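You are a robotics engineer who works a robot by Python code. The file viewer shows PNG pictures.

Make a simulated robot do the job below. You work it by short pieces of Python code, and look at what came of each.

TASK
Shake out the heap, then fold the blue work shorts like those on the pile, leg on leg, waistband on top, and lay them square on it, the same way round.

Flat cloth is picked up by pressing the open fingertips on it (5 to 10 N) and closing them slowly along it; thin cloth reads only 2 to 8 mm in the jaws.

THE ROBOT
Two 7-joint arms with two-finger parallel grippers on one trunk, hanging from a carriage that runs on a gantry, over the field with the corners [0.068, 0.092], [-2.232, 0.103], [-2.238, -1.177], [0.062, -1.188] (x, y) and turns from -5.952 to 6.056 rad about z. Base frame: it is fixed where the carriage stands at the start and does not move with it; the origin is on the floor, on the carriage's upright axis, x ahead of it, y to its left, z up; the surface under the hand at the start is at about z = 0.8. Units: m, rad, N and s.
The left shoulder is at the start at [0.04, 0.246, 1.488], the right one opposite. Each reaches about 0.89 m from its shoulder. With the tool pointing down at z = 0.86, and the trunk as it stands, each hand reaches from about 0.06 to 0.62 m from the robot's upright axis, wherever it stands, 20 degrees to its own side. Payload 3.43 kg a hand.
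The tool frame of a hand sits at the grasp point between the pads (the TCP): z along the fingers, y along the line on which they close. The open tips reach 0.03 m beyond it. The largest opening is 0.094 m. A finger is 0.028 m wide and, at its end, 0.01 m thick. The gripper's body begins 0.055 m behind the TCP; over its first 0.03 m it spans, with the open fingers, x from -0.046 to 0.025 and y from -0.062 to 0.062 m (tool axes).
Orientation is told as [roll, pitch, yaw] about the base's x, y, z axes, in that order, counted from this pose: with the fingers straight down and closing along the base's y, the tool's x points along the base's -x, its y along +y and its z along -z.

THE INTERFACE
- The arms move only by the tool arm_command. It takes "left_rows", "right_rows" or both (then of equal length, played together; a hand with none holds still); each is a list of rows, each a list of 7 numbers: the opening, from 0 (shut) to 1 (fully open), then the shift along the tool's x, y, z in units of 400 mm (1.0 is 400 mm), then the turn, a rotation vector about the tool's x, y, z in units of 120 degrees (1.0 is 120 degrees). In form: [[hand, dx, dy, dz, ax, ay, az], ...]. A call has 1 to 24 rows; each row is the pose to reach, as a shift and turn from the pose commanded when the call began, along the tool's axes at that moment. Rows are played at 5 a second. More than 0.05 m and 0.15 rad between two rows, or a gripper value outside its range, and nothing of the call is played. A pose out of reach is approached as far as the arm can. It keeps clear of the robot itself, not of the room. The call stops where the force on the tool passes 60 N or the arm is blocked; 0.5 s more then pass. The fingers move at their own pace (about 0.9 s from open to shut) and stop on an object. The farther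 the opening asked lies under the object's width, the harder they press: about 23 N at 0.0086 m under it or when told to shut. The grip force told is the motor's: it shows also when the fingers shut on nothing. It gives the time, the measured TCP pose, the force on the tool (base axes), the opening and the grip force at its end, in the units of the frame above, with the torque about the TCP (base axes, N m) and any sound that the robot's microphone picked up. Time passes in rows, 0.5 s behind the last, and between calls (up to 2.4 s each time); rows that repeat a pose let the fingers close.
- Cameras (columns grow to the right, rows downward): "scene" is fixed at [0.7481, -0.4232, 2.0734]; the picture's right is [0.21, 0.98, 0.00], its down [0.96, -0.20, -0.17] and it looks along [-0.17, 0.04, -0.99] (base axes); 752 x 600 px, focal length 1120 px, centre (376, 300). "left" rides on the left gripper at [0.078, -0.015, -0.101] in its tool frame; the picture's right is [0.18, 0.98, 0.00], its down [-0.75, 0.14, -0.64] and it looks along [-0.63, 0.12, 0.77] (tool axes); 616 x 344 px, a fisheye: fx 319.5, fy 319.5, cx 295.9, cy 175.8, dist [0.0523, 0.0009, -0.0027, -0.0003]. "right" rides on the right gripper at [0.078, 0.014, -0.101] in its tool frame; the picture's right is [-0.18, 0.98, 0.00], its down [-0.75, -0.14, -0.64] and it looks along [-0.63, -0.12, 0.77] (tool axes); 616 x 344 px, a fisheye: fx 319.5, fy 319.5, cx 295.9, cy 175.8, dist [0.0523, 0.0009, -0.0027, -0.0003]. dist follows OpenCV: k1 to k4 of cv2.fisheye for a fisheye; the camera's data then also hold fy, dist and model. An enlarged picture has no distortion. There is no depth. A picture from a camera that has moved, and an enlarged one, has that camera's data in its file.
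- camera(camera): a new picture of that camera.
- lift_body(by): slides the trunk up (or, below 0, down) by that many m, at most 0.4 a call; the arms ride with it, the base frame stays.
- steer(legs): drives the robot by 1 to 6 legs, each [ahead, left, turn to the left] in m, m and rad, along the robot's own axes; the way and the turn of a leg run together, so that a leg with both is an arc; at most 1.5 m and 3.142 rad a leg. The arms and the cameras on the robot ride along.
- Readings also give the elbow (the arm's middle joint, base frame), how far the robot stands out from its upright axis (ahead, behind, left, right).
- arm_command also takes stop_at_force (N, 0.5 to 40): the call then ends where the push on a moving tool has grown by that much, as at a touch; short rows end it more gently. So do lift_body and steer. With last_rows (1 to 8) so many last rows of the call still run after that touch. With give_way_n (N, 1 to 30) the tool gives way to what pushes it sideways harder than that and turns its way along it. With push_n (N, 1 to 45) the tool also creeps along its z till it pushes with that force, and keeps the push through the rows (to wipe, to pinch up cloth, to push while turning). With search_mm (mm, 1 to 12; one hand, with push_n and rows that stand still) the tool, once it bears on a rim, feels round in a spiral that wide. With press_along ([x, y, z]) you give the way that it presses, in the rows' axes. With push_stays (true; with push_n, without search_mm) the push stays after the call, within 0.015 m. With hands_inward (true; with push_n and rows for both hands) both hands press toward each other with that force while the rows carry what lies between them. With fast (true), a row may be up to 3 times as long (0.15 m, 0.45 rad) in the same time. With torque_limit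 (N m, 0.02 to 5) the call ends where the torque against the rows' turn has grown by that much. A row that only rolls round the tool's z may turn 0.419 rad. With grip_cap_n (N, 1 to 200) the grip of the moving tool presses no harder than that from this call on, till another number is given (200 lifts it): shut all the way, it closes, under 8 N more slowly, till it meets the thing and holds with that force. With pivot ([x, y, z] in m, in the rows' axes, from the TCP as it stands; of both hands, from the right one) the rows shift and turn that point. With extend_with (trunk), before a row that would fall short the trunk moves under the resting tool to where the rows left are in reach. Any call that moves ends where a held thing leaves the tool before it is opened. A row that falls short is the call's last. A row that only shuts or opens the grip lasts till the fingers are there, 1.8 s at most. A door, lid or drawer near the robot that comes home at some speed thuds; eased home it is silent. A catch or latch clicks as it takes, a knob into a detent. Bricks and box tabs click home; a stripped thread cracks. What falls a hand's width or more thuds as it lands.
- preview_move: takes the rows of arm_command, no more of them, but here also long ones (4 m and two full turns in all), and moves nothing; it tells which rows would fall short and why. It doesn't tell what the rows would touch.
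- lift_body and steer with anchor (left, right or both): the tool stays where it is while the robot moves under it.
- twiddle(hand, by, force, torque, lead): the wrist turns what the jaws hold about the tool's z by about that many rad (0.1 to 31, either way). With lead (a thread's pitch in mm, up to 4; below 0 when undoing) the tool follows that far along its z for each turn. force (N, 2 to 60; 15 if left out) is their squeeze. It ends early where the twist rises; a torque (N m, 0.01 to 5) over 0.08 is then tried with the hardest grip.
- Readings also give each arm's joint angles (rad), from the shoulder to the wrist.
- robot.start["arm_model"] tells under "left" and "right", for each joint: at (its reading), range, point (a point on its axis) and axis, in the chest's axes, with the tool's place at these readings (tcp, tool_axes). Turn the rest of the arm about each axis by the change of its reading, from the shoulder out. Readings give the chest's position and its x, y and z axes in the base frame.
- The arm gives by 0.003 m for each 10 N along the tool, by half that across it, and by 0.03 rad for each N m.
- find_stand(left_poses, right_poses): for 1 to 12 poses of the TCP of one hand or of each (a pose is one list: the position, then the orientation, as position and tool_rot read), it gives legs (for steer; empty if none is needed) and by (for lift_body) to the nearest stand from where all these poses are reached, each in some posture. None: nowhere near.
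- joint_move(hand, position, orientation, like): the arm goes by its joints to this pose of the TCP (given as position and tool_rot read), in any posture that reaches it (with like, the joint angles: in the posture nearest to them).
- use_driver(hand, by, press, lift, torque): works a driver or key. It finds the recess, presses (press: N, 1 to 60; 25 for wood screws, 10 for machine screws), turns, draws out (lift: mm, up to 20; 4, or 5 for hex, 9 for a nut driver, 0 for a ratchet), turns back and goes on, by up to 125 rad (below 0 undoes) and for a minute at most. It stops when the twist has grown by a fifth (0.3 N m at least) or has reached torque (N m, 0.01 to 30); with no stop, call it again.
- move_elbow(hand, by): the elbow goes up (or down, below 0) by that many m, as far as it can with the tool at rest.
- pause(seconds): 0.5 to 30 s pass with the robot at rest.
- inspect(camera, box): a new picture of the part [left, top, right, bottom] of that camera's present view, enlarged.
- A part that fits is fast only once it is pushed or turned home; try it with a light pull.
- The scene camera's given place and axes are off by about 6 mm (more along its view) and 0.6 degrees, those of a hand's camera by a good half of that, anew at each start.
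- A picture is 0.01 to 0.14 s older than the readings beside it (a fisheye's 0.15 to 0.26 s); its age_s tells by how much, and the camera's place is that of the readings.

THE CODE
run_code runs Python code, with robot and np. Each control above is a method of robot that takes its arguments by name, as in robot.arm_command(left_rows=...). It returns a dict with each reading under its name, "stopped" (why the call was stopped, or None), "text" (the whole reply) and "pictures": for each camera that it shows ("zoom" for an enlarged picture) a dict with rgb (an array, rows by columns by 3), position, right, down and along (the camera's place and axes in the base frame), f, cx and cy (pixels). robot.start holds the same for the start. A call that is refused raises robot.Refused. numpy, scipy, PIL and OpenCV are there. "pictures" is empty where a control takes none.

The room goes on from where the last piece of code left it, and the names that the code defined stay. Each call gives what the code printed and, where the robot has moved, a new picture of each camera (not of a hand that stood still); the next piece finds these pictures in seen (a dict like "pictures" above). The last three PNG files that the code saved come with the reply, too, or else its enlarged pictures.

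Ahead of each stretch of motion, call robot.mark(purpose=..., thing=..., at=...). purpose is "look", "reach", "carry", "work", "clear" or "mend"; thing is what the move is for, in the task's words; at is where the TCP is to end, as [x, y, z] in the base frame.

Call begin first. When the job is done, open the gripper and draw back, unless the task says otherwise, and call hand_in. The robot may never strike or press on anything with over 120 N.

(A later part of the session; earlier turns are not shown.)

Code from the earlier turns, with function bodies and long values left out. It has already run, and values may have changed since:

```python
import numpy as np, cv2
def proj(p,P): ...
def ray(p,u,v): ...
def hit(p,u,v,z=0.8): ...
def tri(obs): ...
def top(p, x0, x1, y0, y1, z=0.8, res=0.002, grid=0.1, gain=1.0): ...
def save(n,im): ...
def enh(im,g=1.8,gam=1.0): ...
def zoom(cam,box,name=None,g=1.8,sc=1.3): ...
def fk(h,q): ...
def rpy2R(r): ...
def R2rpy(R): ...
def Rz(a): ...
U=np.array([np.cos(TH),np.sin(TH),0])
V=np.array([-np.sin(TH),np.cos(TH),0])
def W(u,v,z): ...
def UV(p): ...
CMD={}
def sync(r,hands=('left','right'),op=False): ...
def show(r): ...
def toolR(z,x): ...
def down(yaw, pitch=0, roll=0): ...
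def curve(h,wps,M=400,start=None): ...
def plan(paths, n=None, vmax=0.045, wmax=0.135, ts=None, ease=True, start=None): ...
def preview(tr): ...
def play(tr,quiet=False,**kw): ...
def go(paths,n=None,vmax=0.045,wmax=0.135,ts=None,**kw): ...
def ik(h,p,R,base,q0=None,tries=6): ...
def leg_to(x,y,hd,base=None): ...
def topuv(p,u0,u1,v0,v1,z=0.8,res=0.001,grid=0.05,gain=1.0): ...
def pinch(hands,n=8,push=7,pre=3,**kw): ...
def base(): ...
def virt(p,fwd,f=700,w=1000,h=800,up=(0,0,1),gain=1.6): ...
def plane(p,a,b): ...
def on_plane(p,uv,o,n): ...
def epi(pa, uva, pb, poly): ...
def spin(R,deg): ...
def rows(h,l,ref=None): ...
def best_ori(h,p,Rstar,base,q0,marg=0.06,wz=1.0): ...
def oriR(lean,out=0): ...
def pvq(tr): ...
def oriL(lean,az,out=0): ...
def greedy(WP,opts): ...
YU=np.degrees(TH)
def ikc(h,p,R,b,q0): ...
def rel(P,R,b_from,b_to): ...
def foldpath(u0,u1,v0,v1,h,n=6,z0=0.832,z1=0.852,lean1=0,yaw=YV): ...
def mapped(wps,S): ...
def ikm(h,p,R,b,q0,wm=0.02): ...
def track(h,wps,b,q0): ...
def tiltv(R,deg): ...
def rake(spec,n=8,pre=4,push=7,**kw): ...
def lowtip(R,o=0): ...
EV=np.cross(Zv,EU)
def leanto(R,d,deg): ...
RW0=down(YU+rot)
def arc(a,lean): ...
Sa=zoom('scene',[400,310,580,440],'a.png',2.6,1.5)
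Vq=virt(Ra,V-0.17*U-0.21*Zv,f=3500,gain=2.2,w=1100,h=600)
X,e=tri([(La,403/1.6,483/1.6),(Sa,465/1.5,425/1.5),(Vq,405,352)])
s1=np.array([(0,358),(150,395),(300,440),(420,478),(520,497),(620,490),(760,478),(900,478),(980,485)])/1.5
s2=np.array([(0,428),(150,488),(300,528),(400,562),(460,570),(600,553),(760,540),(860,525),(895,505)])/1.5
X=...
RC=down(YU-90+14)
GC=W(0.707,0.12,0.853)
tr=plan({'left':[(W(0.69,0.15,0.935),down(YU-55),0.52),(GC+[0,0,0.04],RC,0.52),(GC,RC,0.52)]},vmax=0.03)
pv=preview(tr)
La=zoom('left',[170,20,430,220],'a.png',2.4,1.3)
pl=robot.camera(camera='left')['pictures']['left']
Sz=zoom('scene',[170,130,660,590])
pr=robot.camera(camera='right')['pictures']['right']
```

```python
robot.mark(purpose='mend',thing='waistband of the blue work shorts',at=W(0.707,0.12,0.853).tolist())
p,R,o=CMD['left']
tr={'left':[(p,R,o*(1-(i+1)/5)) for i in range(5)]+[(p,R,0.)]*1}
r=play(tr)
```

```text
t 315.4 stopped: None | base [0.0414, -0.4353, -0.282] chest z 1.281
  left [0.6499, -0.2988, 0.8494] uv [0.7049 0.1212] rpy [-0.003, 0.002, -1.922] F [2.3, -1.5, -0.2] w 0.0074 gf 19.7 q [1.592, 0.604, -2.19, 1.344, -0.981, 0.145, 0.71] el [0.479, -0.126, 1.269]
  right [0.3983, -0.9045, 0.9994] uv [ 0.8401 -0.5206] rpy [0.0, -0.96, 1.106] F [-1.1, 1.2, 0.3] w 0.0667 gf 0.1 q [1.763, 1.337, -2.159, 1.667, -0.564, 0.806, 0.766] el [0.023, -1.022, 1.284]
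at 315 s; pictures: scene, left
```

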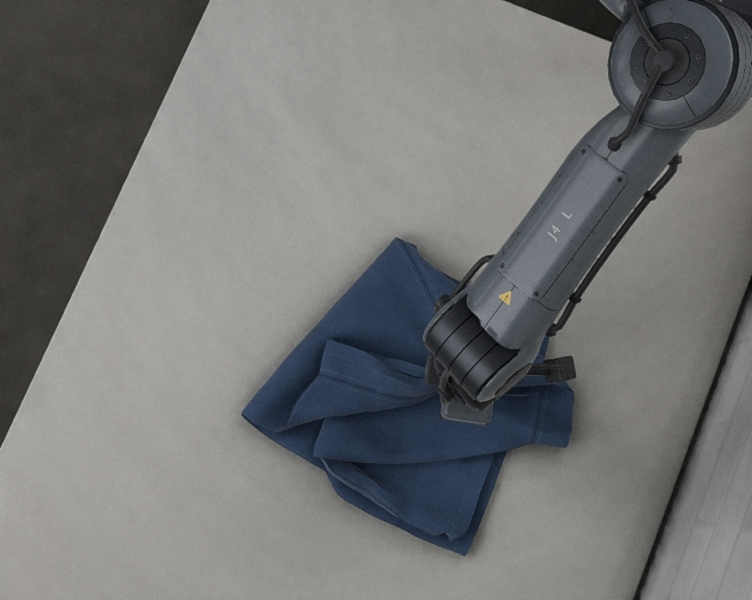

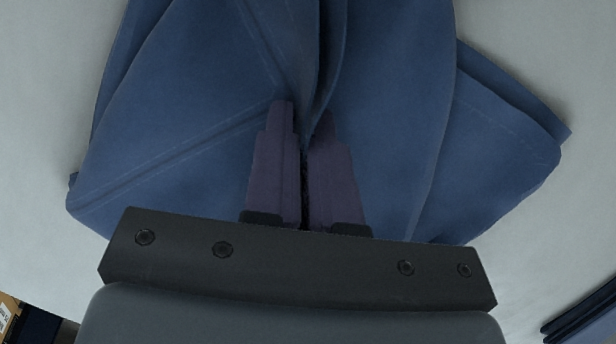

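```python
pts=[(W(0.695,0.13,0.895),down(YU-68),0),(W(0.64,0.18,0.905),leanto(down(YU-30),EV,-6),0),(W(0.598,0.212,0.885),leanto(down(YU-3),EV,-13),0),(W(0.587,0.222,0.865),leanto(RW0,EV,-15),0)]
tr=plan({'left':pts},vmax=0.02,wmax=0.10)
print(len(tr['left'])); pv=preview(tr); print(pv['text'][:300])
if 'every row' in pv['text']:
    robot.mark(purpose='mend',thing='waistband of the blue work shorts',at=pts[-1][0].tolist())
    r=play(tr)
    Sz=zoom('scene',[170,130,660,590]); save('b.png',topuv(Sz,0.5,0.95,-0.2,0.33,z=0.815,res=0.0006,gain=1.9))
    pr=zoom('right',[230,10,430,122],'c.png',g=1.2)
```

```text
17
17 rows; every row is in reach
every row is in reach
t 319.2 stopped: None | base [0.0414, -0.4353, -0.282] chest z 1.2809
  left [0.6086, -0.1467, 0.8612] uv [0.5849 0.2233] rpy [-0.258, -0.002, -0.522] F [2.1, -1.9, 0.3] w 0.0074 gf 19.9 q [1.518, 1.075, -2.028, 1.415, -1.033, 0.305, 1.698] el [0.407, 0.013, 1.257]
  right [0.3982, -0.9046, 0.9994] uv [ 0.8401 -0.5207] rpy [0.0, -0.958, 1.105] F [-0.9, 0.4, 0.0] w 0.0667 gf 0.0 q [1.758, 1.337, -2.15, 1.667, -0.567, 0.806, 0.764] el [0.023, -1.022, 1.283]
at 319 s; pictures: scene, left, b.png, c.png
```

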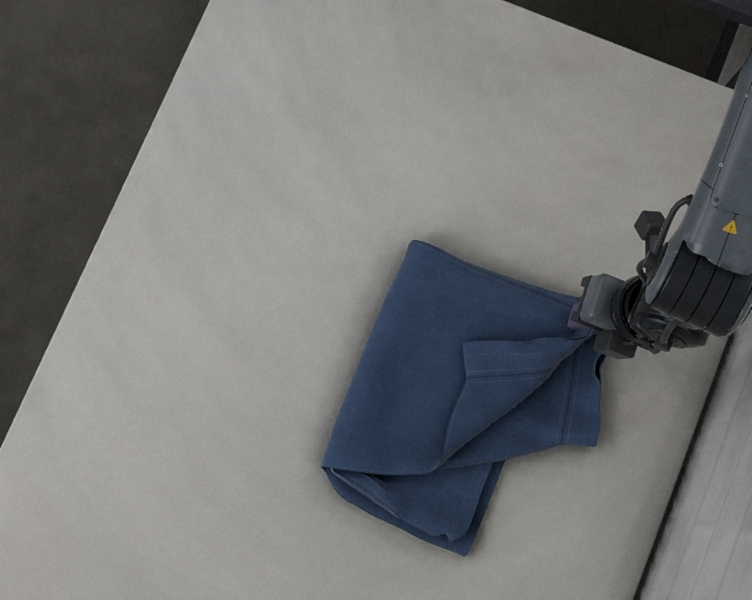

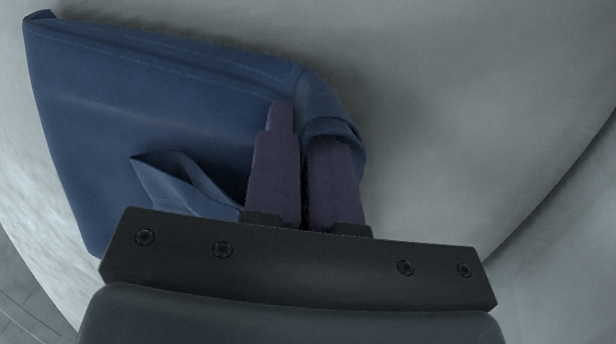

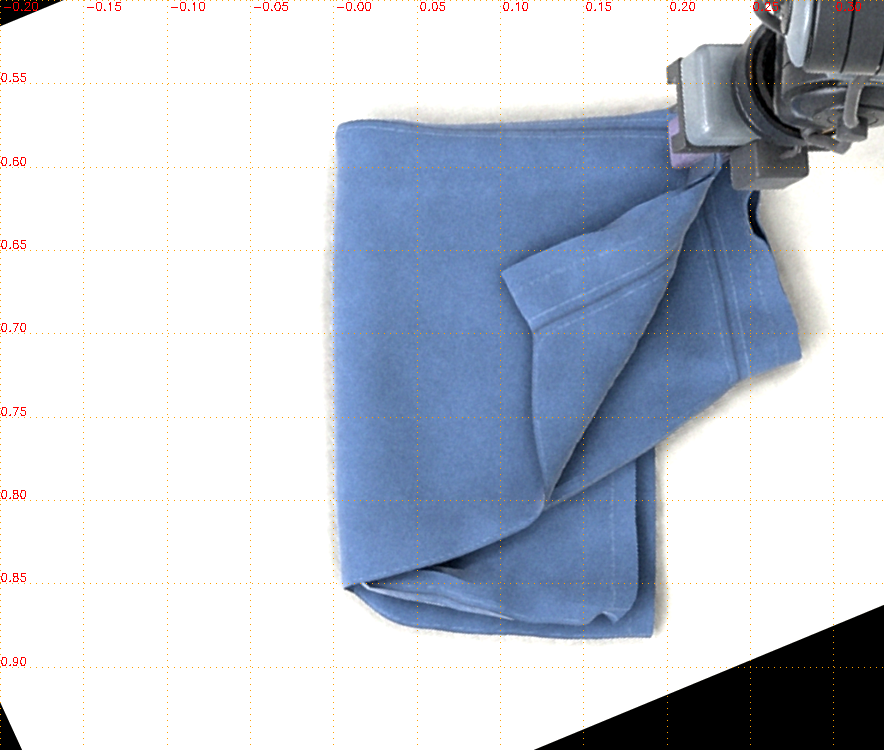

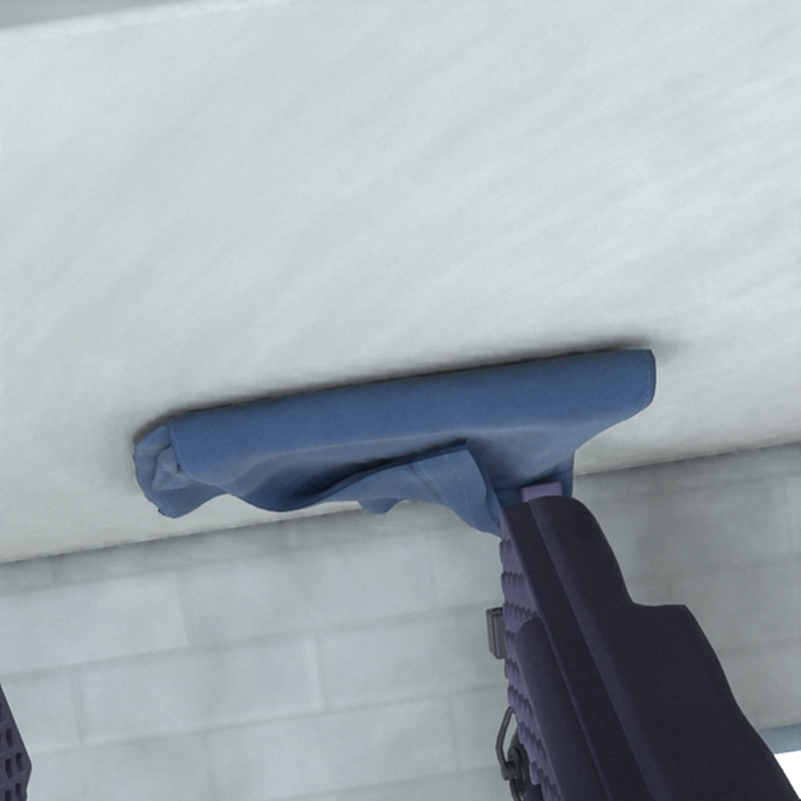

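```python
def E(a): return np.cos(np.radians(a))*U+np.sin(np.radians(a))*V
pts=[(W(0.587,0.224,0.853),leanto(RW0,EV,-12),0),(W(0.587,0.231,0.852),leanto(RW0,EV,-6),0.35),(W(0.587,0.255,0.852),leanto(RW0,EV,10),0.35),(W(0.587,0.275,0.854),leanto(RW0,EV,20),0.35),(W(0.59,0.275,0.90),leanto(RW0,EV,22),0.35)]
tr1=plan({'left':pts},ts=[0,2,7,10,13,16],n=17)
NN=E(62)
RS=leanto(down(YU-28),NN,35)
pts2=[(W(0.60,0.19,0.935),leanto(down(YU-10),E(80),28),0.4),(W(0.632,0.05,0.905),RS,0.45)]
tr2=plan({'left':pts2},vmax=0.035,start={'left':tr1['left'][-1]})
tr={'left':tr1['left']+tr2['left']}
print(len(tr['left']))
pv=preview(tr1); print(pv['text'][:200])
pv2=preview({'left':tr['left'][8:]}) if len(tr['left'])<=32 else None; print(pv2['text'][:200])
if 'every row' in pv['text'] and 'every row' in pv2['text']:
    robot.mark(purpose='mend',thing='waistband of the blue work shorts',at=pts[-1][0].tolist())
    r=play(tr1,quiet=True)
    if not r['stopped']:
        robot.mark(purpose='mend',thing='turned-back waist corner of the blue work shorts',at=pts2[-1][0].tolist())
        r=play(tr2)
    Sz=zoom('scene',[170,130,660,590]); save('b.png',topuv(Sz,0.5,0.95,-0.2,0.33,z=0.815,res=0.0006,gain=1.9))
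    pr=zoom('right',[230,10,430,122],'c.png',g=1.2)
```

```text
26
17 rows; every row is in reach
every row is in reach
18 rows; every row is in reach
every row is in reach
t 325.7 stopped: None | base [0.0414, -0.4352, -0.282] chest z 1.2811
  left [0.5489, -0.3146, 0.9009] uv [0.6306 0.0511] rpy [0.616, -0.002, -1.084] F [-1.9, -1.2, 0.7] w 0.0414 gf 0.0 q [1.691, 0.449, -2.276, 1.99, -1.367, -0.613, 2.393] el [0.488, -0.177, 1.299]
  right [0.3983, -0.9043, 0.9993] uv [ 0.84   -0.5204] rpy [0.0, -0.96, 1.107] F [-0.7, 0.9, 0.8] w 0.0667 gf 0.0 q [1.756, 1.337, -2.152, 1.665, -0.567, 0.806, 0.764] el [0.023, -1.022, 1.283]
at 326 s; pictures: scene, left, b.png, c.png
```

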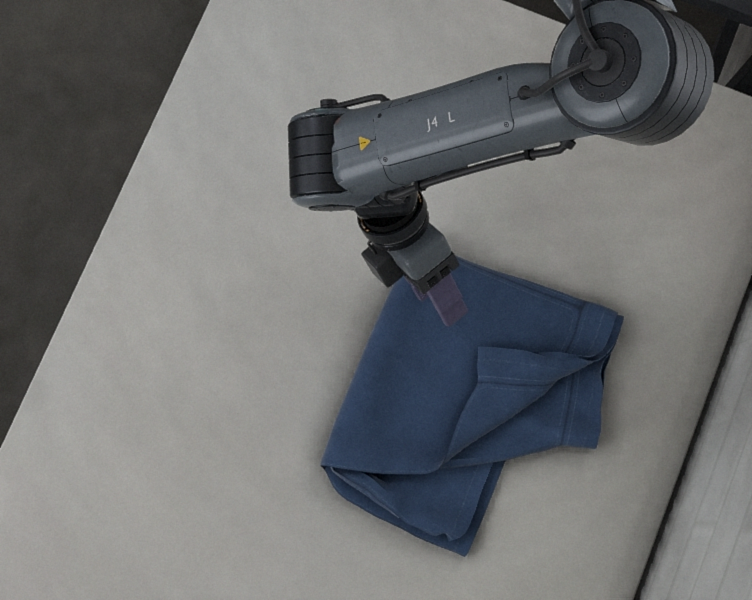

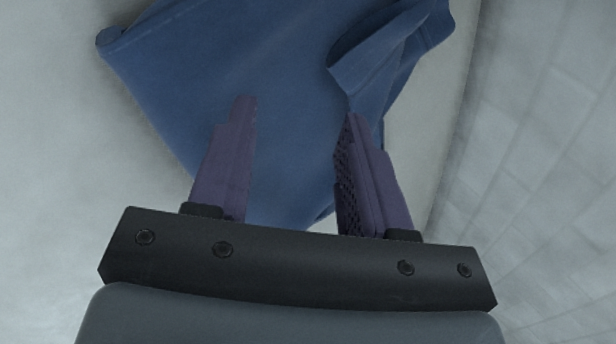

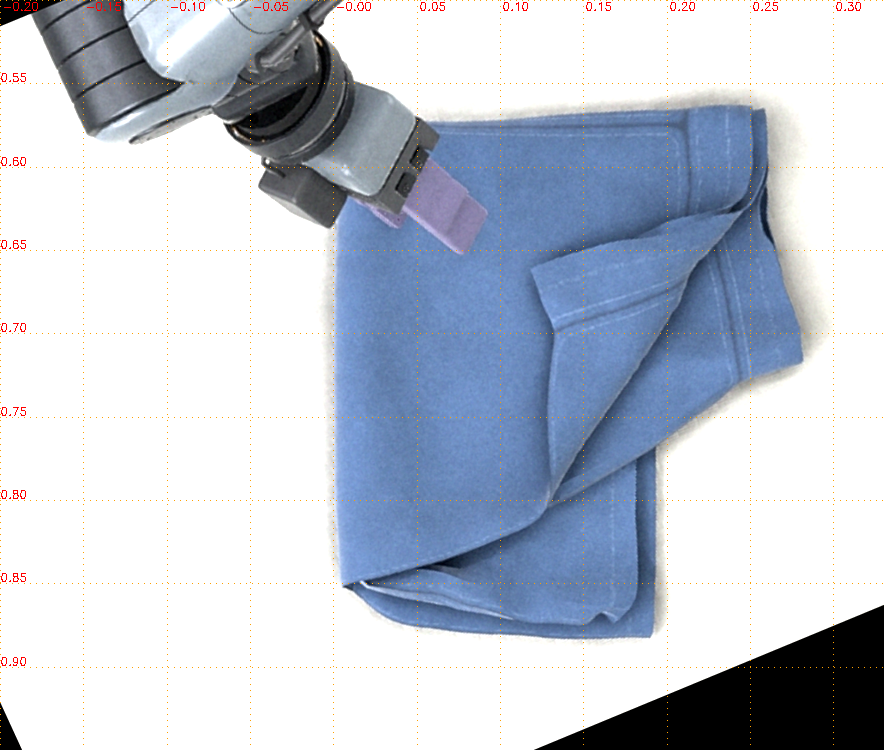

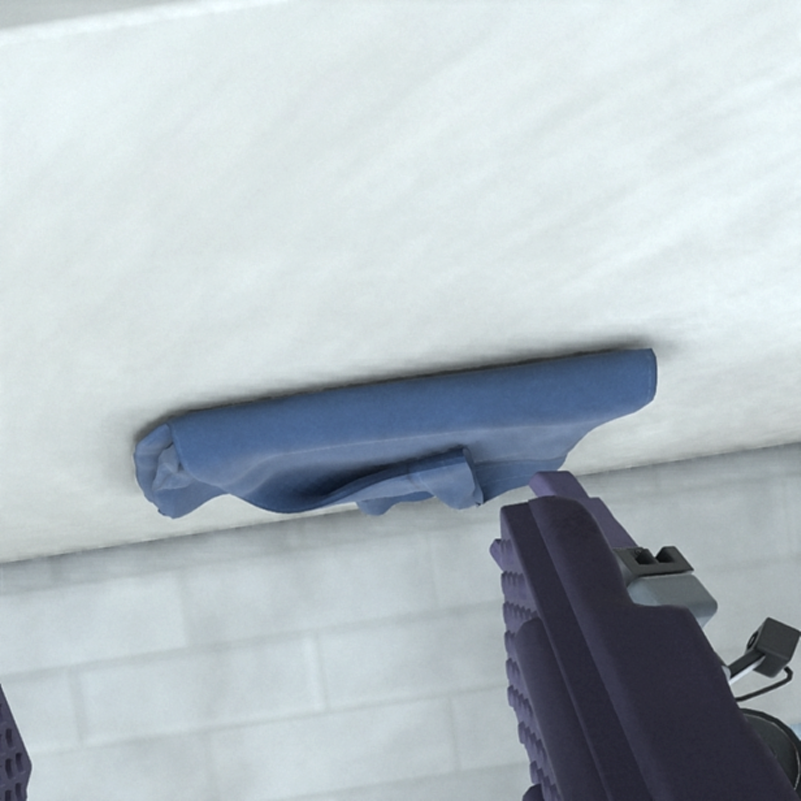

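```python
pl=zoom('left',[290,0,450,130],'a.png',g=2.0,sc=1.0)
ps=zoom('scene',[440,300,640,480],'b.png',g=2.0,sc=1.0)
pr=zoom('right',[290,50,370,100],'c.png',g=1.4,sc=1.0)
print(pl['rgb'].shape,ps['rgb'].shape,pr['rgb'].shape)
```

```text
(616, 616, 3) (600, 752, 3) (616, 616, 3)
at 326 s; pictures: a.png, b.png, c.png
```

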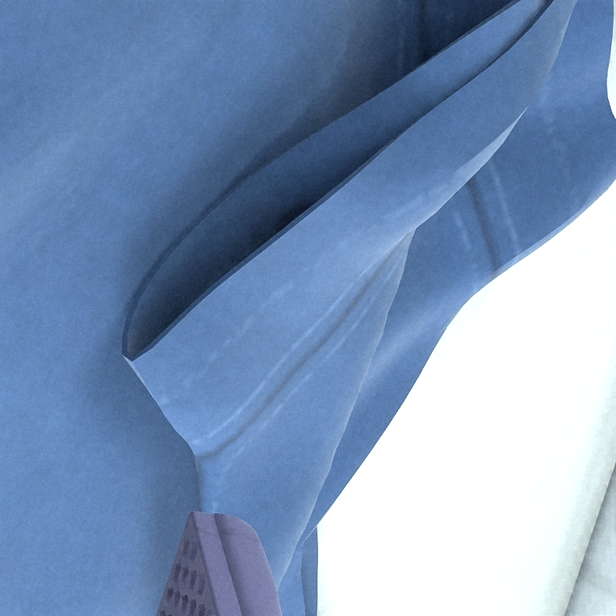

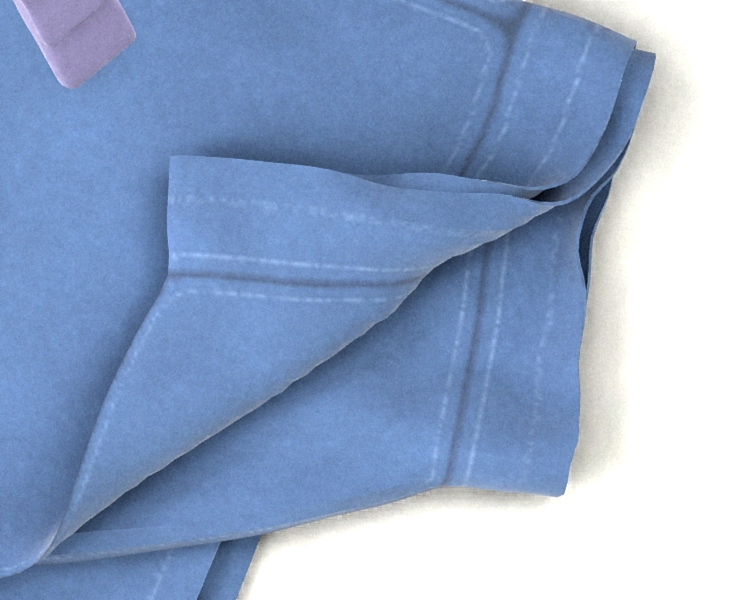

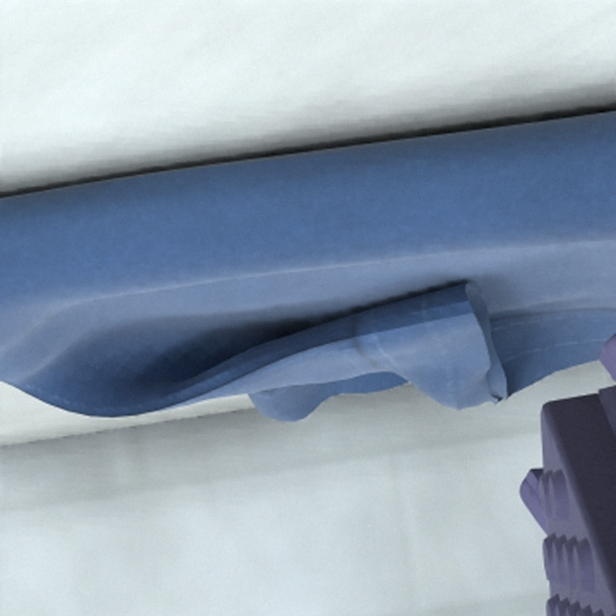

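```python
for nm,l in [('corner',[(pl,126,355),(ps,170,155),(pr,466,286)]),('seam',[(pl,196,462),(ps,168,275),(pr,358,335)])]:
    for sub in [l,l[:2],l[1:],[l[0],l[2]]]:
        t=tri(sub); print(nm,len(sub),np.round(UV(t[0] if isinstance(t,tuple) else t),4), t[1] if isinstance(t,tuple) else '')
# inner half's waistband seam (on the table side) for a height reference
for z in (0.815,0.825,0.835): print(z,UV(hit(pl,126,355,z)).round(4),UV(hit(pl,196,462,z)).round(4))
t=tri([(pl,497,272),(ps,445,487)]); print(UV(t[0] if isinstance(t,tuple) else t))
```

```text
corner 3 [0.6595 0.1193 0.8222] [array([-24.1,  -8.8]), array([ 5.4, -5.1]), array([-12.5,  13.6])]
corner 2 [0.6615 0.1197 0.8268] [array([-6.7,  8. ]), array([ 5.7, -0.8])]
corner 2 [0.6582 0.1177 0.8185] [array([ 1.5, -8.9]), array([-9.3,  0.5])]
corner 2 [0.658  0.1202 0.8225] [array([-20.6, -16.9]), array([-8.5, 14.6])]
seam 3 [0.6955 0.1325 0.8277] [array([-10.8,  -2.4]), array([  5.9, -13.7]), array([-16.5,   7.3])]
seam 2 [0.6996 0.134  0.8272] [array([-5.8,  6.3]), array([ 5.5, -0.6])]
seam 2 [0.6951 0.1315 0.8259] [array([  3.3, -15.3]), array([-15.6,   1.1])]
seam 2 [0.6917 0.1313 0.8292] [array([-11.6,  -9.2]), array([-4.1,  9.5])]
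0.815 [0.6713 0.1293 0.815 ] [0.713 0.145 0.815]
0.825 [0.6623 0.1227 0.825 ] [0.7014 0.1374 0.825 ]
0.835 [0.6534 0.1162 0.835 ] [0.6898 0.1299 0.835 ]
[0.725  0.2494 0.8127]
at 326 s; pictures: none, as the robot has not moved
```

```python
def hitv(p,u,v,vv):
    d=ray(p,u,v);o=np.asarray(p['position']);t=(vv-o@V)/(d@V);return UV(o+t*d)
for px in [(466,284),(420,297),(360,315),(320,325),(280,342),(240,362),(200,382),(160,402),(110,415)]:
    print(px,hitv(pr,*px,0.120 if px[0]>450 else 0.126 if px[0]>400 else 0.131).round(4))
print('shoulder of fold',[hitv(pr,*px,0.015).round(3) for px in [(100,296),(300,265),(500,245)]])
print('bottom of fold',[hitv(pr,*px,0.008).round(3) for px in [(100,178),(300,152),(500,127)]])
save('c.png',cv2.resize(enh(pr['rgb'][230:440,60:540],2.0),None,fx=2,fy=2,interpolation=cv2.INTER_CUBIC))
```

```text
(466, 284) [0.6544 0.12   0.8177]
(420, 297) [0.6687 0.126  0.8183]
(360, 315) [0.6883 0.131  0.8201]
(320, 325) [0.702  0.131  0.8214]
(280, 342) [0.7161 0.131  0.825 ]
(240, 362) [0.7303 0.131  0.8295]
(200, 382) [0.7445 0.131  0.8341]
(160, 402) [0.7586 0.131  0.8386]
(110, 415) [0.7758 0.131  0.8404]
shoulder of fold [array([0.784, 0.015, 0.83 ]), array([0.726, 0.015, 0.83 ]), array([0.669, 0.015, 0.832])]
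bottom of fold [array([0.78 , 0.008, 0.8  ]), array([0.723, 0.008, 0.801]), array([0.667, 0.008, 0.802])]
at 326 s; pictures: c.png
```

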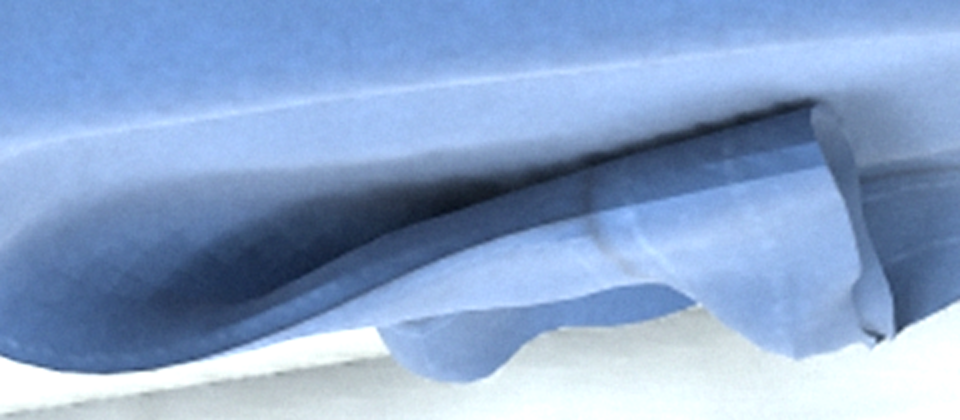

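```python
NN=E(70); RS=leanto(down(YU-20),NN,50)
pts=[(W(0.70,0.085,0.882),leanto(down(YU-22),E(68),46),0.42),(W(0.719,0.105,0.866),RS,0.42),(W(0.720,0.130,0.8655),RS,0.42)]
tr=plan({'left':pts},ts=[0,4,7,11],n=12)
pv=preview(tr); print(pv['text'][:200])
if 'every row' in pv['text']:
    robot.mark(purpose='mend',thing='turned-back waist corner of the blue work shorts',at=pts[-1][0].tolist())
    r=play(tr)
    pl=zoom('left',[200,20,420,200],'a.png',g=2.2,sc=1.2)
    pr=zoom('right',[270,30,390,130],'c.png',g=1.4,sc=1.2)
```

```text
12 rows; every row is in reach
every row is in reach
t 328.3 stopped: None | base [0.0414, -0.4353, -0.282] chest z 1.2803
  left [0.6661, -0.2971, 0.8624] uv [0.7173 0.1318] rpy [0.871, -0.004, -0.948] F [-3.0, -1.3, 1.0] w 0.0386 gf 0.1 q [1.555, 0.293, -2.367, 1.47, -1.295, -0.665, 2.286] el [0.488, -0.228, 1.253]
  right [0.3983, -0.9045, 0.9994] uv [ 0.8401 -0.5206] rpy [0.0, -0.96, 1.105] F [-0.1, 1.7, 1.6] w 0.0667 gf 0.1 q [1.758, 1.339, -2.15, 1.667, -0.569, 0.806, 0.764] el [0.023, -1.022, 1.283]
at 329 s; pictures: scene, left, a.png, c.png
```

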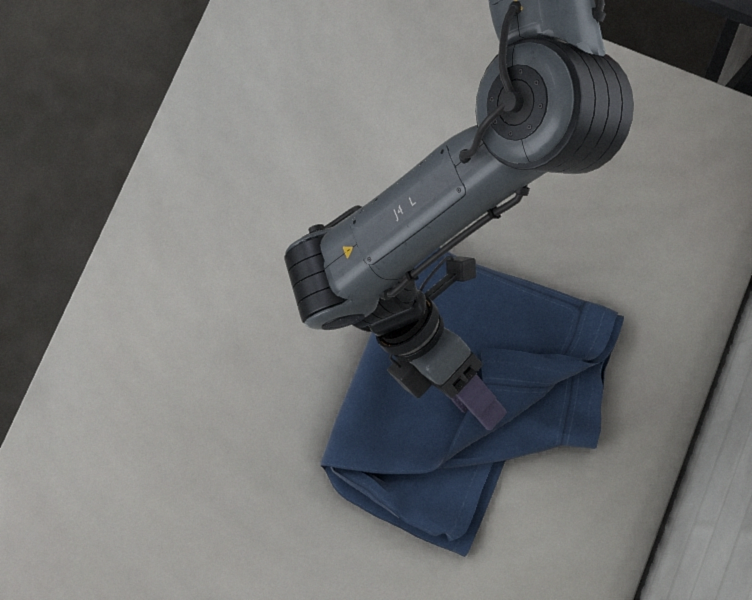

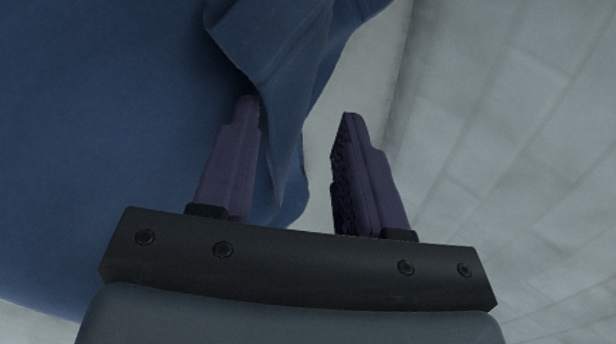

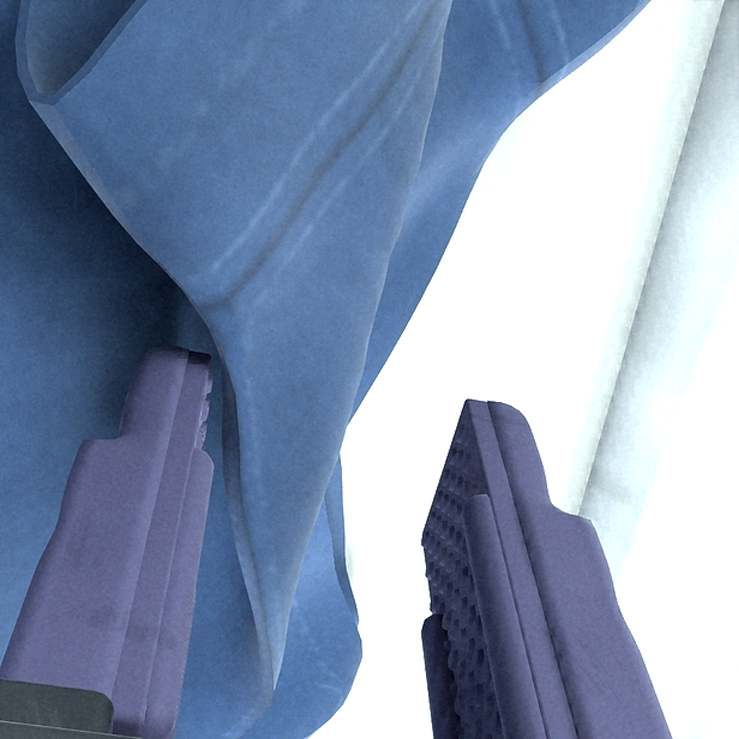

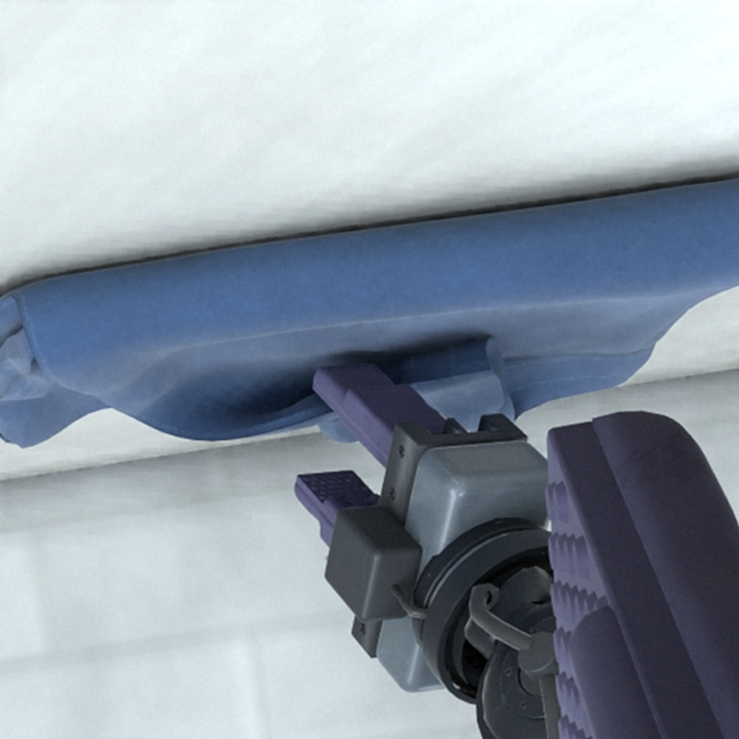

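```python
pts=[(W(0.720,0.138,0.866),RS,0.42),(W(0.721,0.146,0.869),RS,0.42),(W(0.721,0.150,0.870),RS,0.2),(W(0.721,0.150,0.870),RS,0.0)]
tr=plan({'left':pts},ts=[0,2,4,7,10],n=10,ease=False)
tr['left']+= [tr['left'][-1]]*2
r=play(tr)
pl=zoom('left',[200,20,420,200],'a.png',g=2.2,sc=1.2)
```

```text
t 336.7 stopped: None | base [0.0414, -0.4353, -0.282] chest z 1.2829
  left [0.6787, -0.2821, 0.8662] uv [0.7192 0.1513] rpy [0.871, -0.004, -0.946] F [-2.8, -1.8, -0.7] w 0.0026 gf 9.6 q [1.555, 0.34, -2.356, 1.456, -1.258, -0.686, 2.217] el [0.489, -0.211, 1.256]
  right [0.3983, -0.9045, 0.9994] uv [ 0.8401 -0.5206] rpy [0.0, -0.96, 1.107] F [0.4, 2.3, 1.9] w 0.0667 gf 0.1 q [1.752, 1.335, -2.152, 1.663, -0.562, 0.806, 0.764] el [0.023, -1.022, 1.285]
at 337 s; pictures: scene, left, a.png
```

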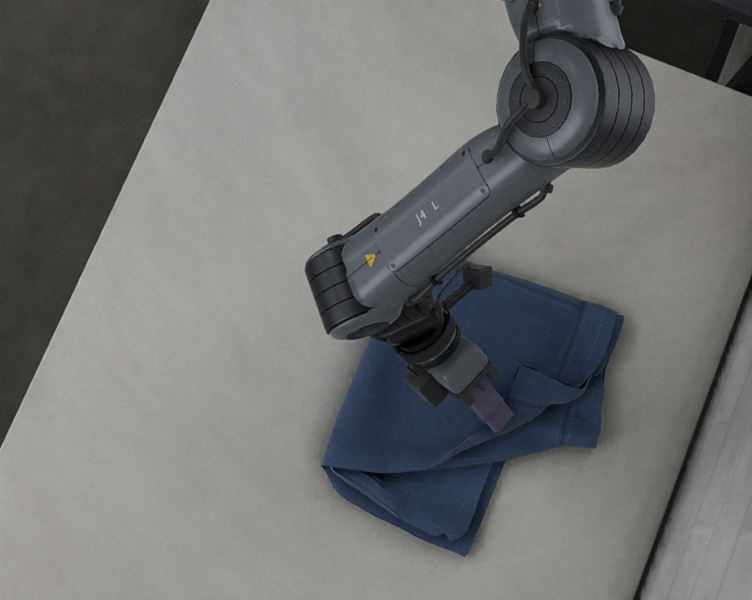

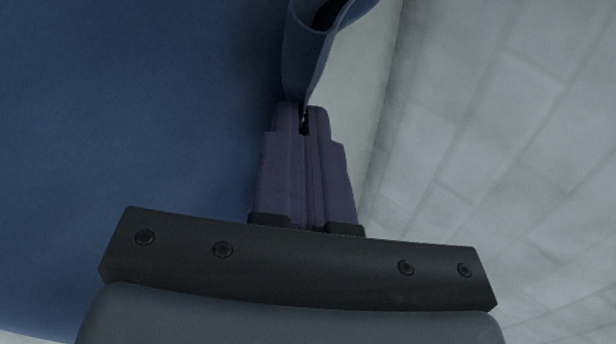

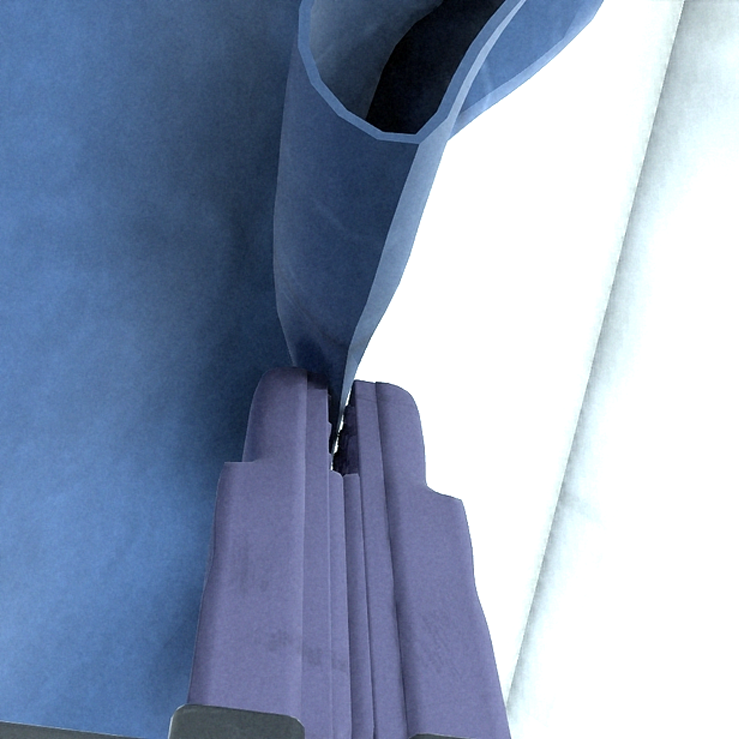

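```python
def T(u,v,z,R,o): return (W(u,v,z)-0.03*R[:,2],R,o)
print(UV(CMD['left'][0]+0.03*CMD['left'][1][:,2]))
pts=[T(0.742,0.186,0.860,leanto(down(YU-30),E(60),28),0),T(0.760,0.198,0.854,leanto(down(YU-48),E(42),4),0),T(0.774,0.208,0.832,leanto(down(YU-64),E(26),-16),0)]
tr=plan({'left':pts},vmax=0.02,wmax=0.10)
pv=preview(tr); print(len(tr['left']),pv['text'][:200])
if 'every row' in pv['text']:
    robot.mark(purpose='mend',thing='turned-back waist corner of the blue work shorts',at=pts[-1][0].tolist())
    r=play(tr)
    Sz=zoom('scene',[170,130,660,590]); save('b.png',topuv(Sz,0.5,0.95,-0.2,0.33,z=0.815,res=0.0006,gain=1.9))
    pr=zoom('right',[250,20,410,130],'c.png',g=1.4,sc=1.2)
```

```text
[0.7289 0.1716 0.8507]
15 rows; left hand would fall short: row 13, 14, 15 (row 13: joint 3 at its end (1 is at the shoulder); short by 0.008 m and 0.087 rad; the last pose is in reach with the trunk moved by -0.05 m; with extend_with the robot looks for a place from which the rows are in reach)
15 left hand would fall short: row 13, 14, 15 (row 13: joint 3 at its end (1 is at the shoulder); short by 0.008 m and 0.087 rad; the last pose is in reach with the trunk moved by -0.05 m; with extend_wi
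at 337 s; pictures: scene
```

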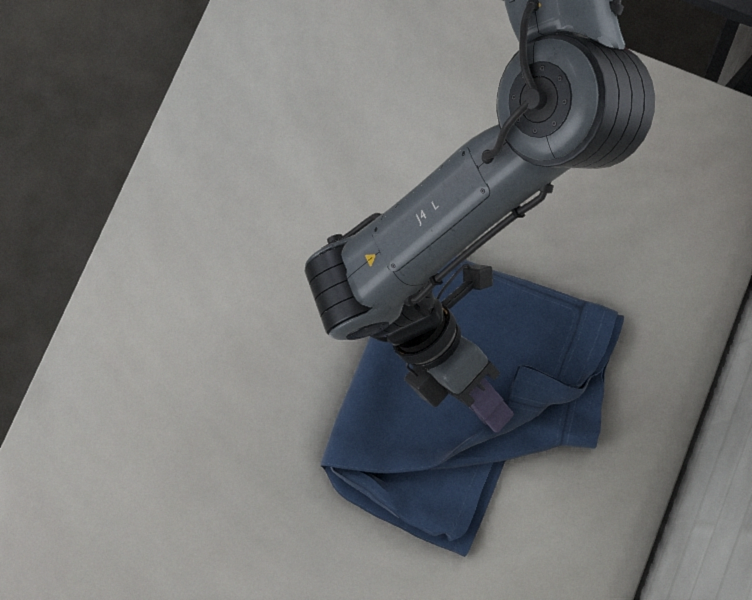

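```python
for ln in (-10,-7,-4,0):
    pts=[T(0.742,0.186,0.860,leanto(down(YU-30),E(60),30),0),T(0.760,0.198,0.854,leanto(down(YU-46),E(46),10),0),T(0.775,0.209,0.830,leanto(down(YU-60),E(40),ln),0)]
    tr=plan({'left':pts},vmax=0.02,wmax=0.10)
    pv=preview(tr); print(ln,len(tr['left']),pv['text'][:100])
    if 'every row' in pv['text']: break
if 'every row' in pv['text']:
    robot.mark(purpose='mend',thing='turned-back waist corner of the blue work shorts',at=pts[-1][0].tolist())
    r=play(tr)
    Sz=zoom('scene',[170,130,660,590]); save('b.png',topuv(Sz,0.5,0.95,-0.2,0.33,z=0.815,res=0.0006,gain=1.9))
    pr=zoom('right',[250,20,410,130],'c.png',g=1.4,sc=1.2)
```

```text
14 rows; left hand would fall short: row 13, 14 (row 13: joint 3 at its end (1 is at the shoulder); short by 0.006 m and 0.052 rad; another posture of the arm reaches the last pose; with extend_with the robot looks for a place from which the rows are in reach)
-10 14 left hand would fall short: row 13, 14 (row 13: joint 3 at its end (1 is at the shoulder); short by 
14 rows; left hand would fall short: row 14 (row 14: joint 3 at its end (1 is at the shoulder); short by 0.004 m and 0.035 rad; another posture of the arm reaches the last pose; with extend_with the robot looks for a place from which the rows are in reach)
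-7 14 left hand would fall short: row 14 (row 14: joint 3 at its end (1 is at the shoulder); short by 0.00
13 rows; every row is in reach
-4 13 every row is in reach
t 339.9 stopped: None | base [0.0414, -0.4352, -0.282] chest z 1.2816
  left [0.7582, -0.2631, 0.8572] uv [0.7741 0.2119] rpy [-0.063, -0.016, -1.642] F [-0.3, -1.7, -1.5] w 0.0026 gf 9.5 q [1.41, 0.232, -2.428, 0.368, -1.026, 0.775, 0.616] el [0.479, -0.244, 1.205]
  right [0.3982, -0.9043, 0.9996] uv [ 0.8399 -0.5204] rpy [0.0, -0.96, 1.107] F [-2.0, 2.2, 2.0] w 0.0667 gf 0.1 q [1.756, 1.337, -2.152, 1.665, -0.565, 0.806, 0.764] el [0.023, -1.022, 1.284]
at 340 s; pictures: scene, left, b.png, c.png
```

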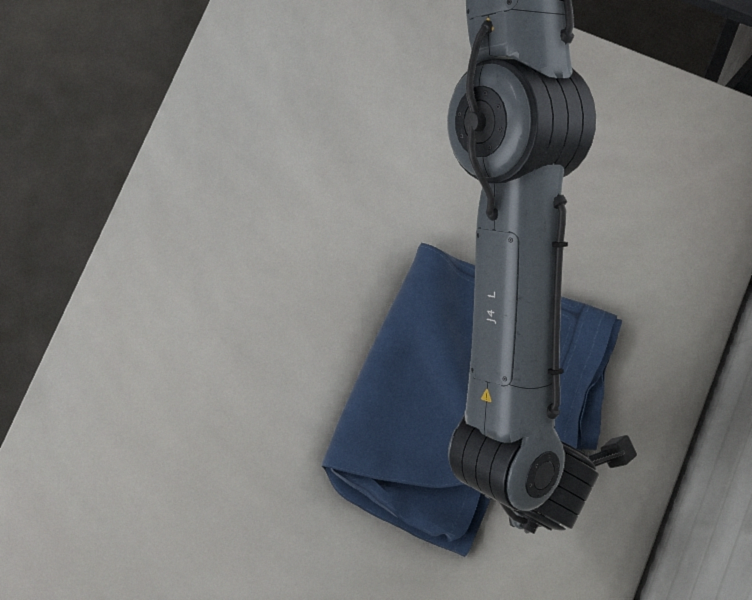

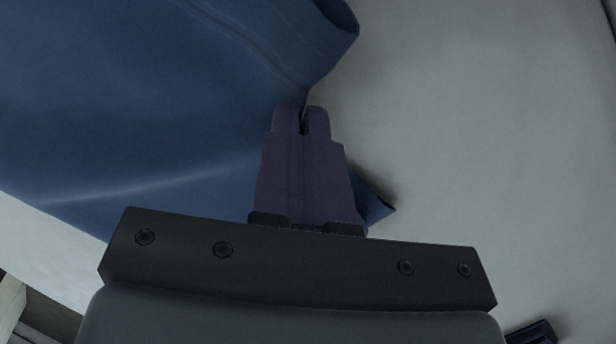

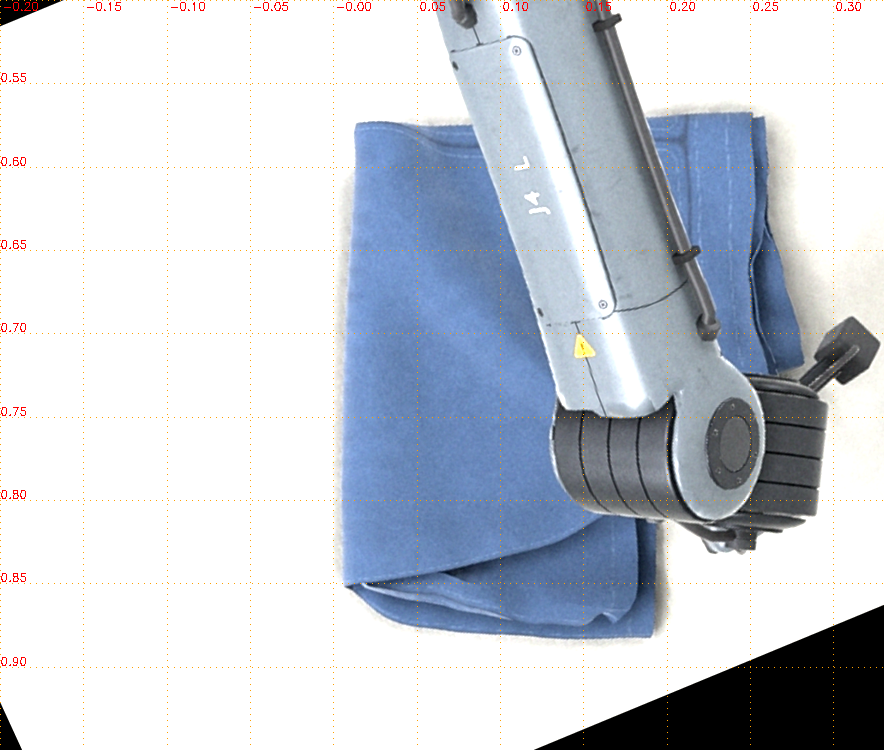

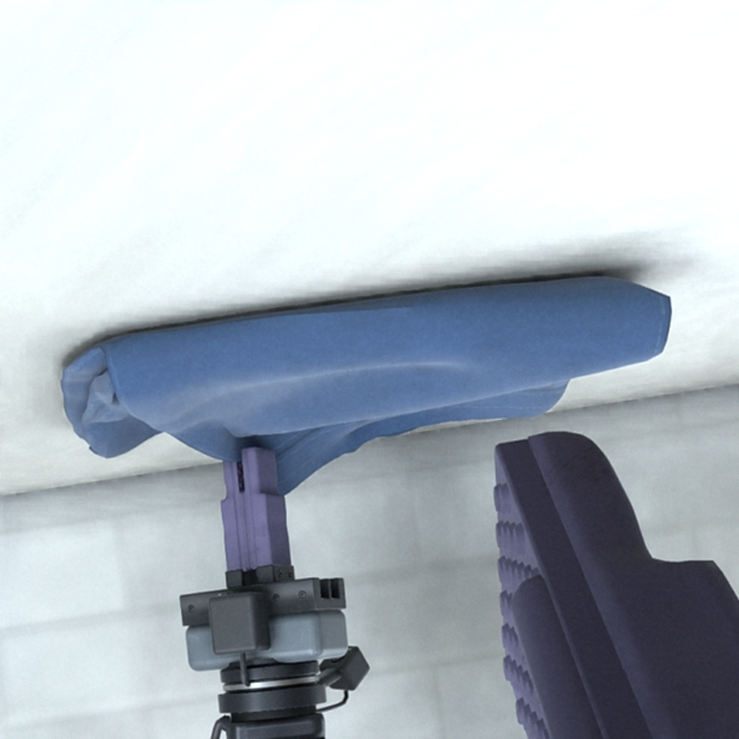

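```python
import time,os,shutil,sys
print(os.cpu_count(), shutil.which('gcc'), shutil.which('cc'), sys.version)
try:
    import numba; print('numba')
except Exception as e: print(e)
pp=zoom('right',[0,60,160,160],'a.png',g=1.3,sc=1.4)
```

```text
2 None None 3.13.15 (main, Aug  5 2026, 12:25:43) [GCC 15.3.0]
No module named 'numba'
at 340 s; pictures: a.png
```

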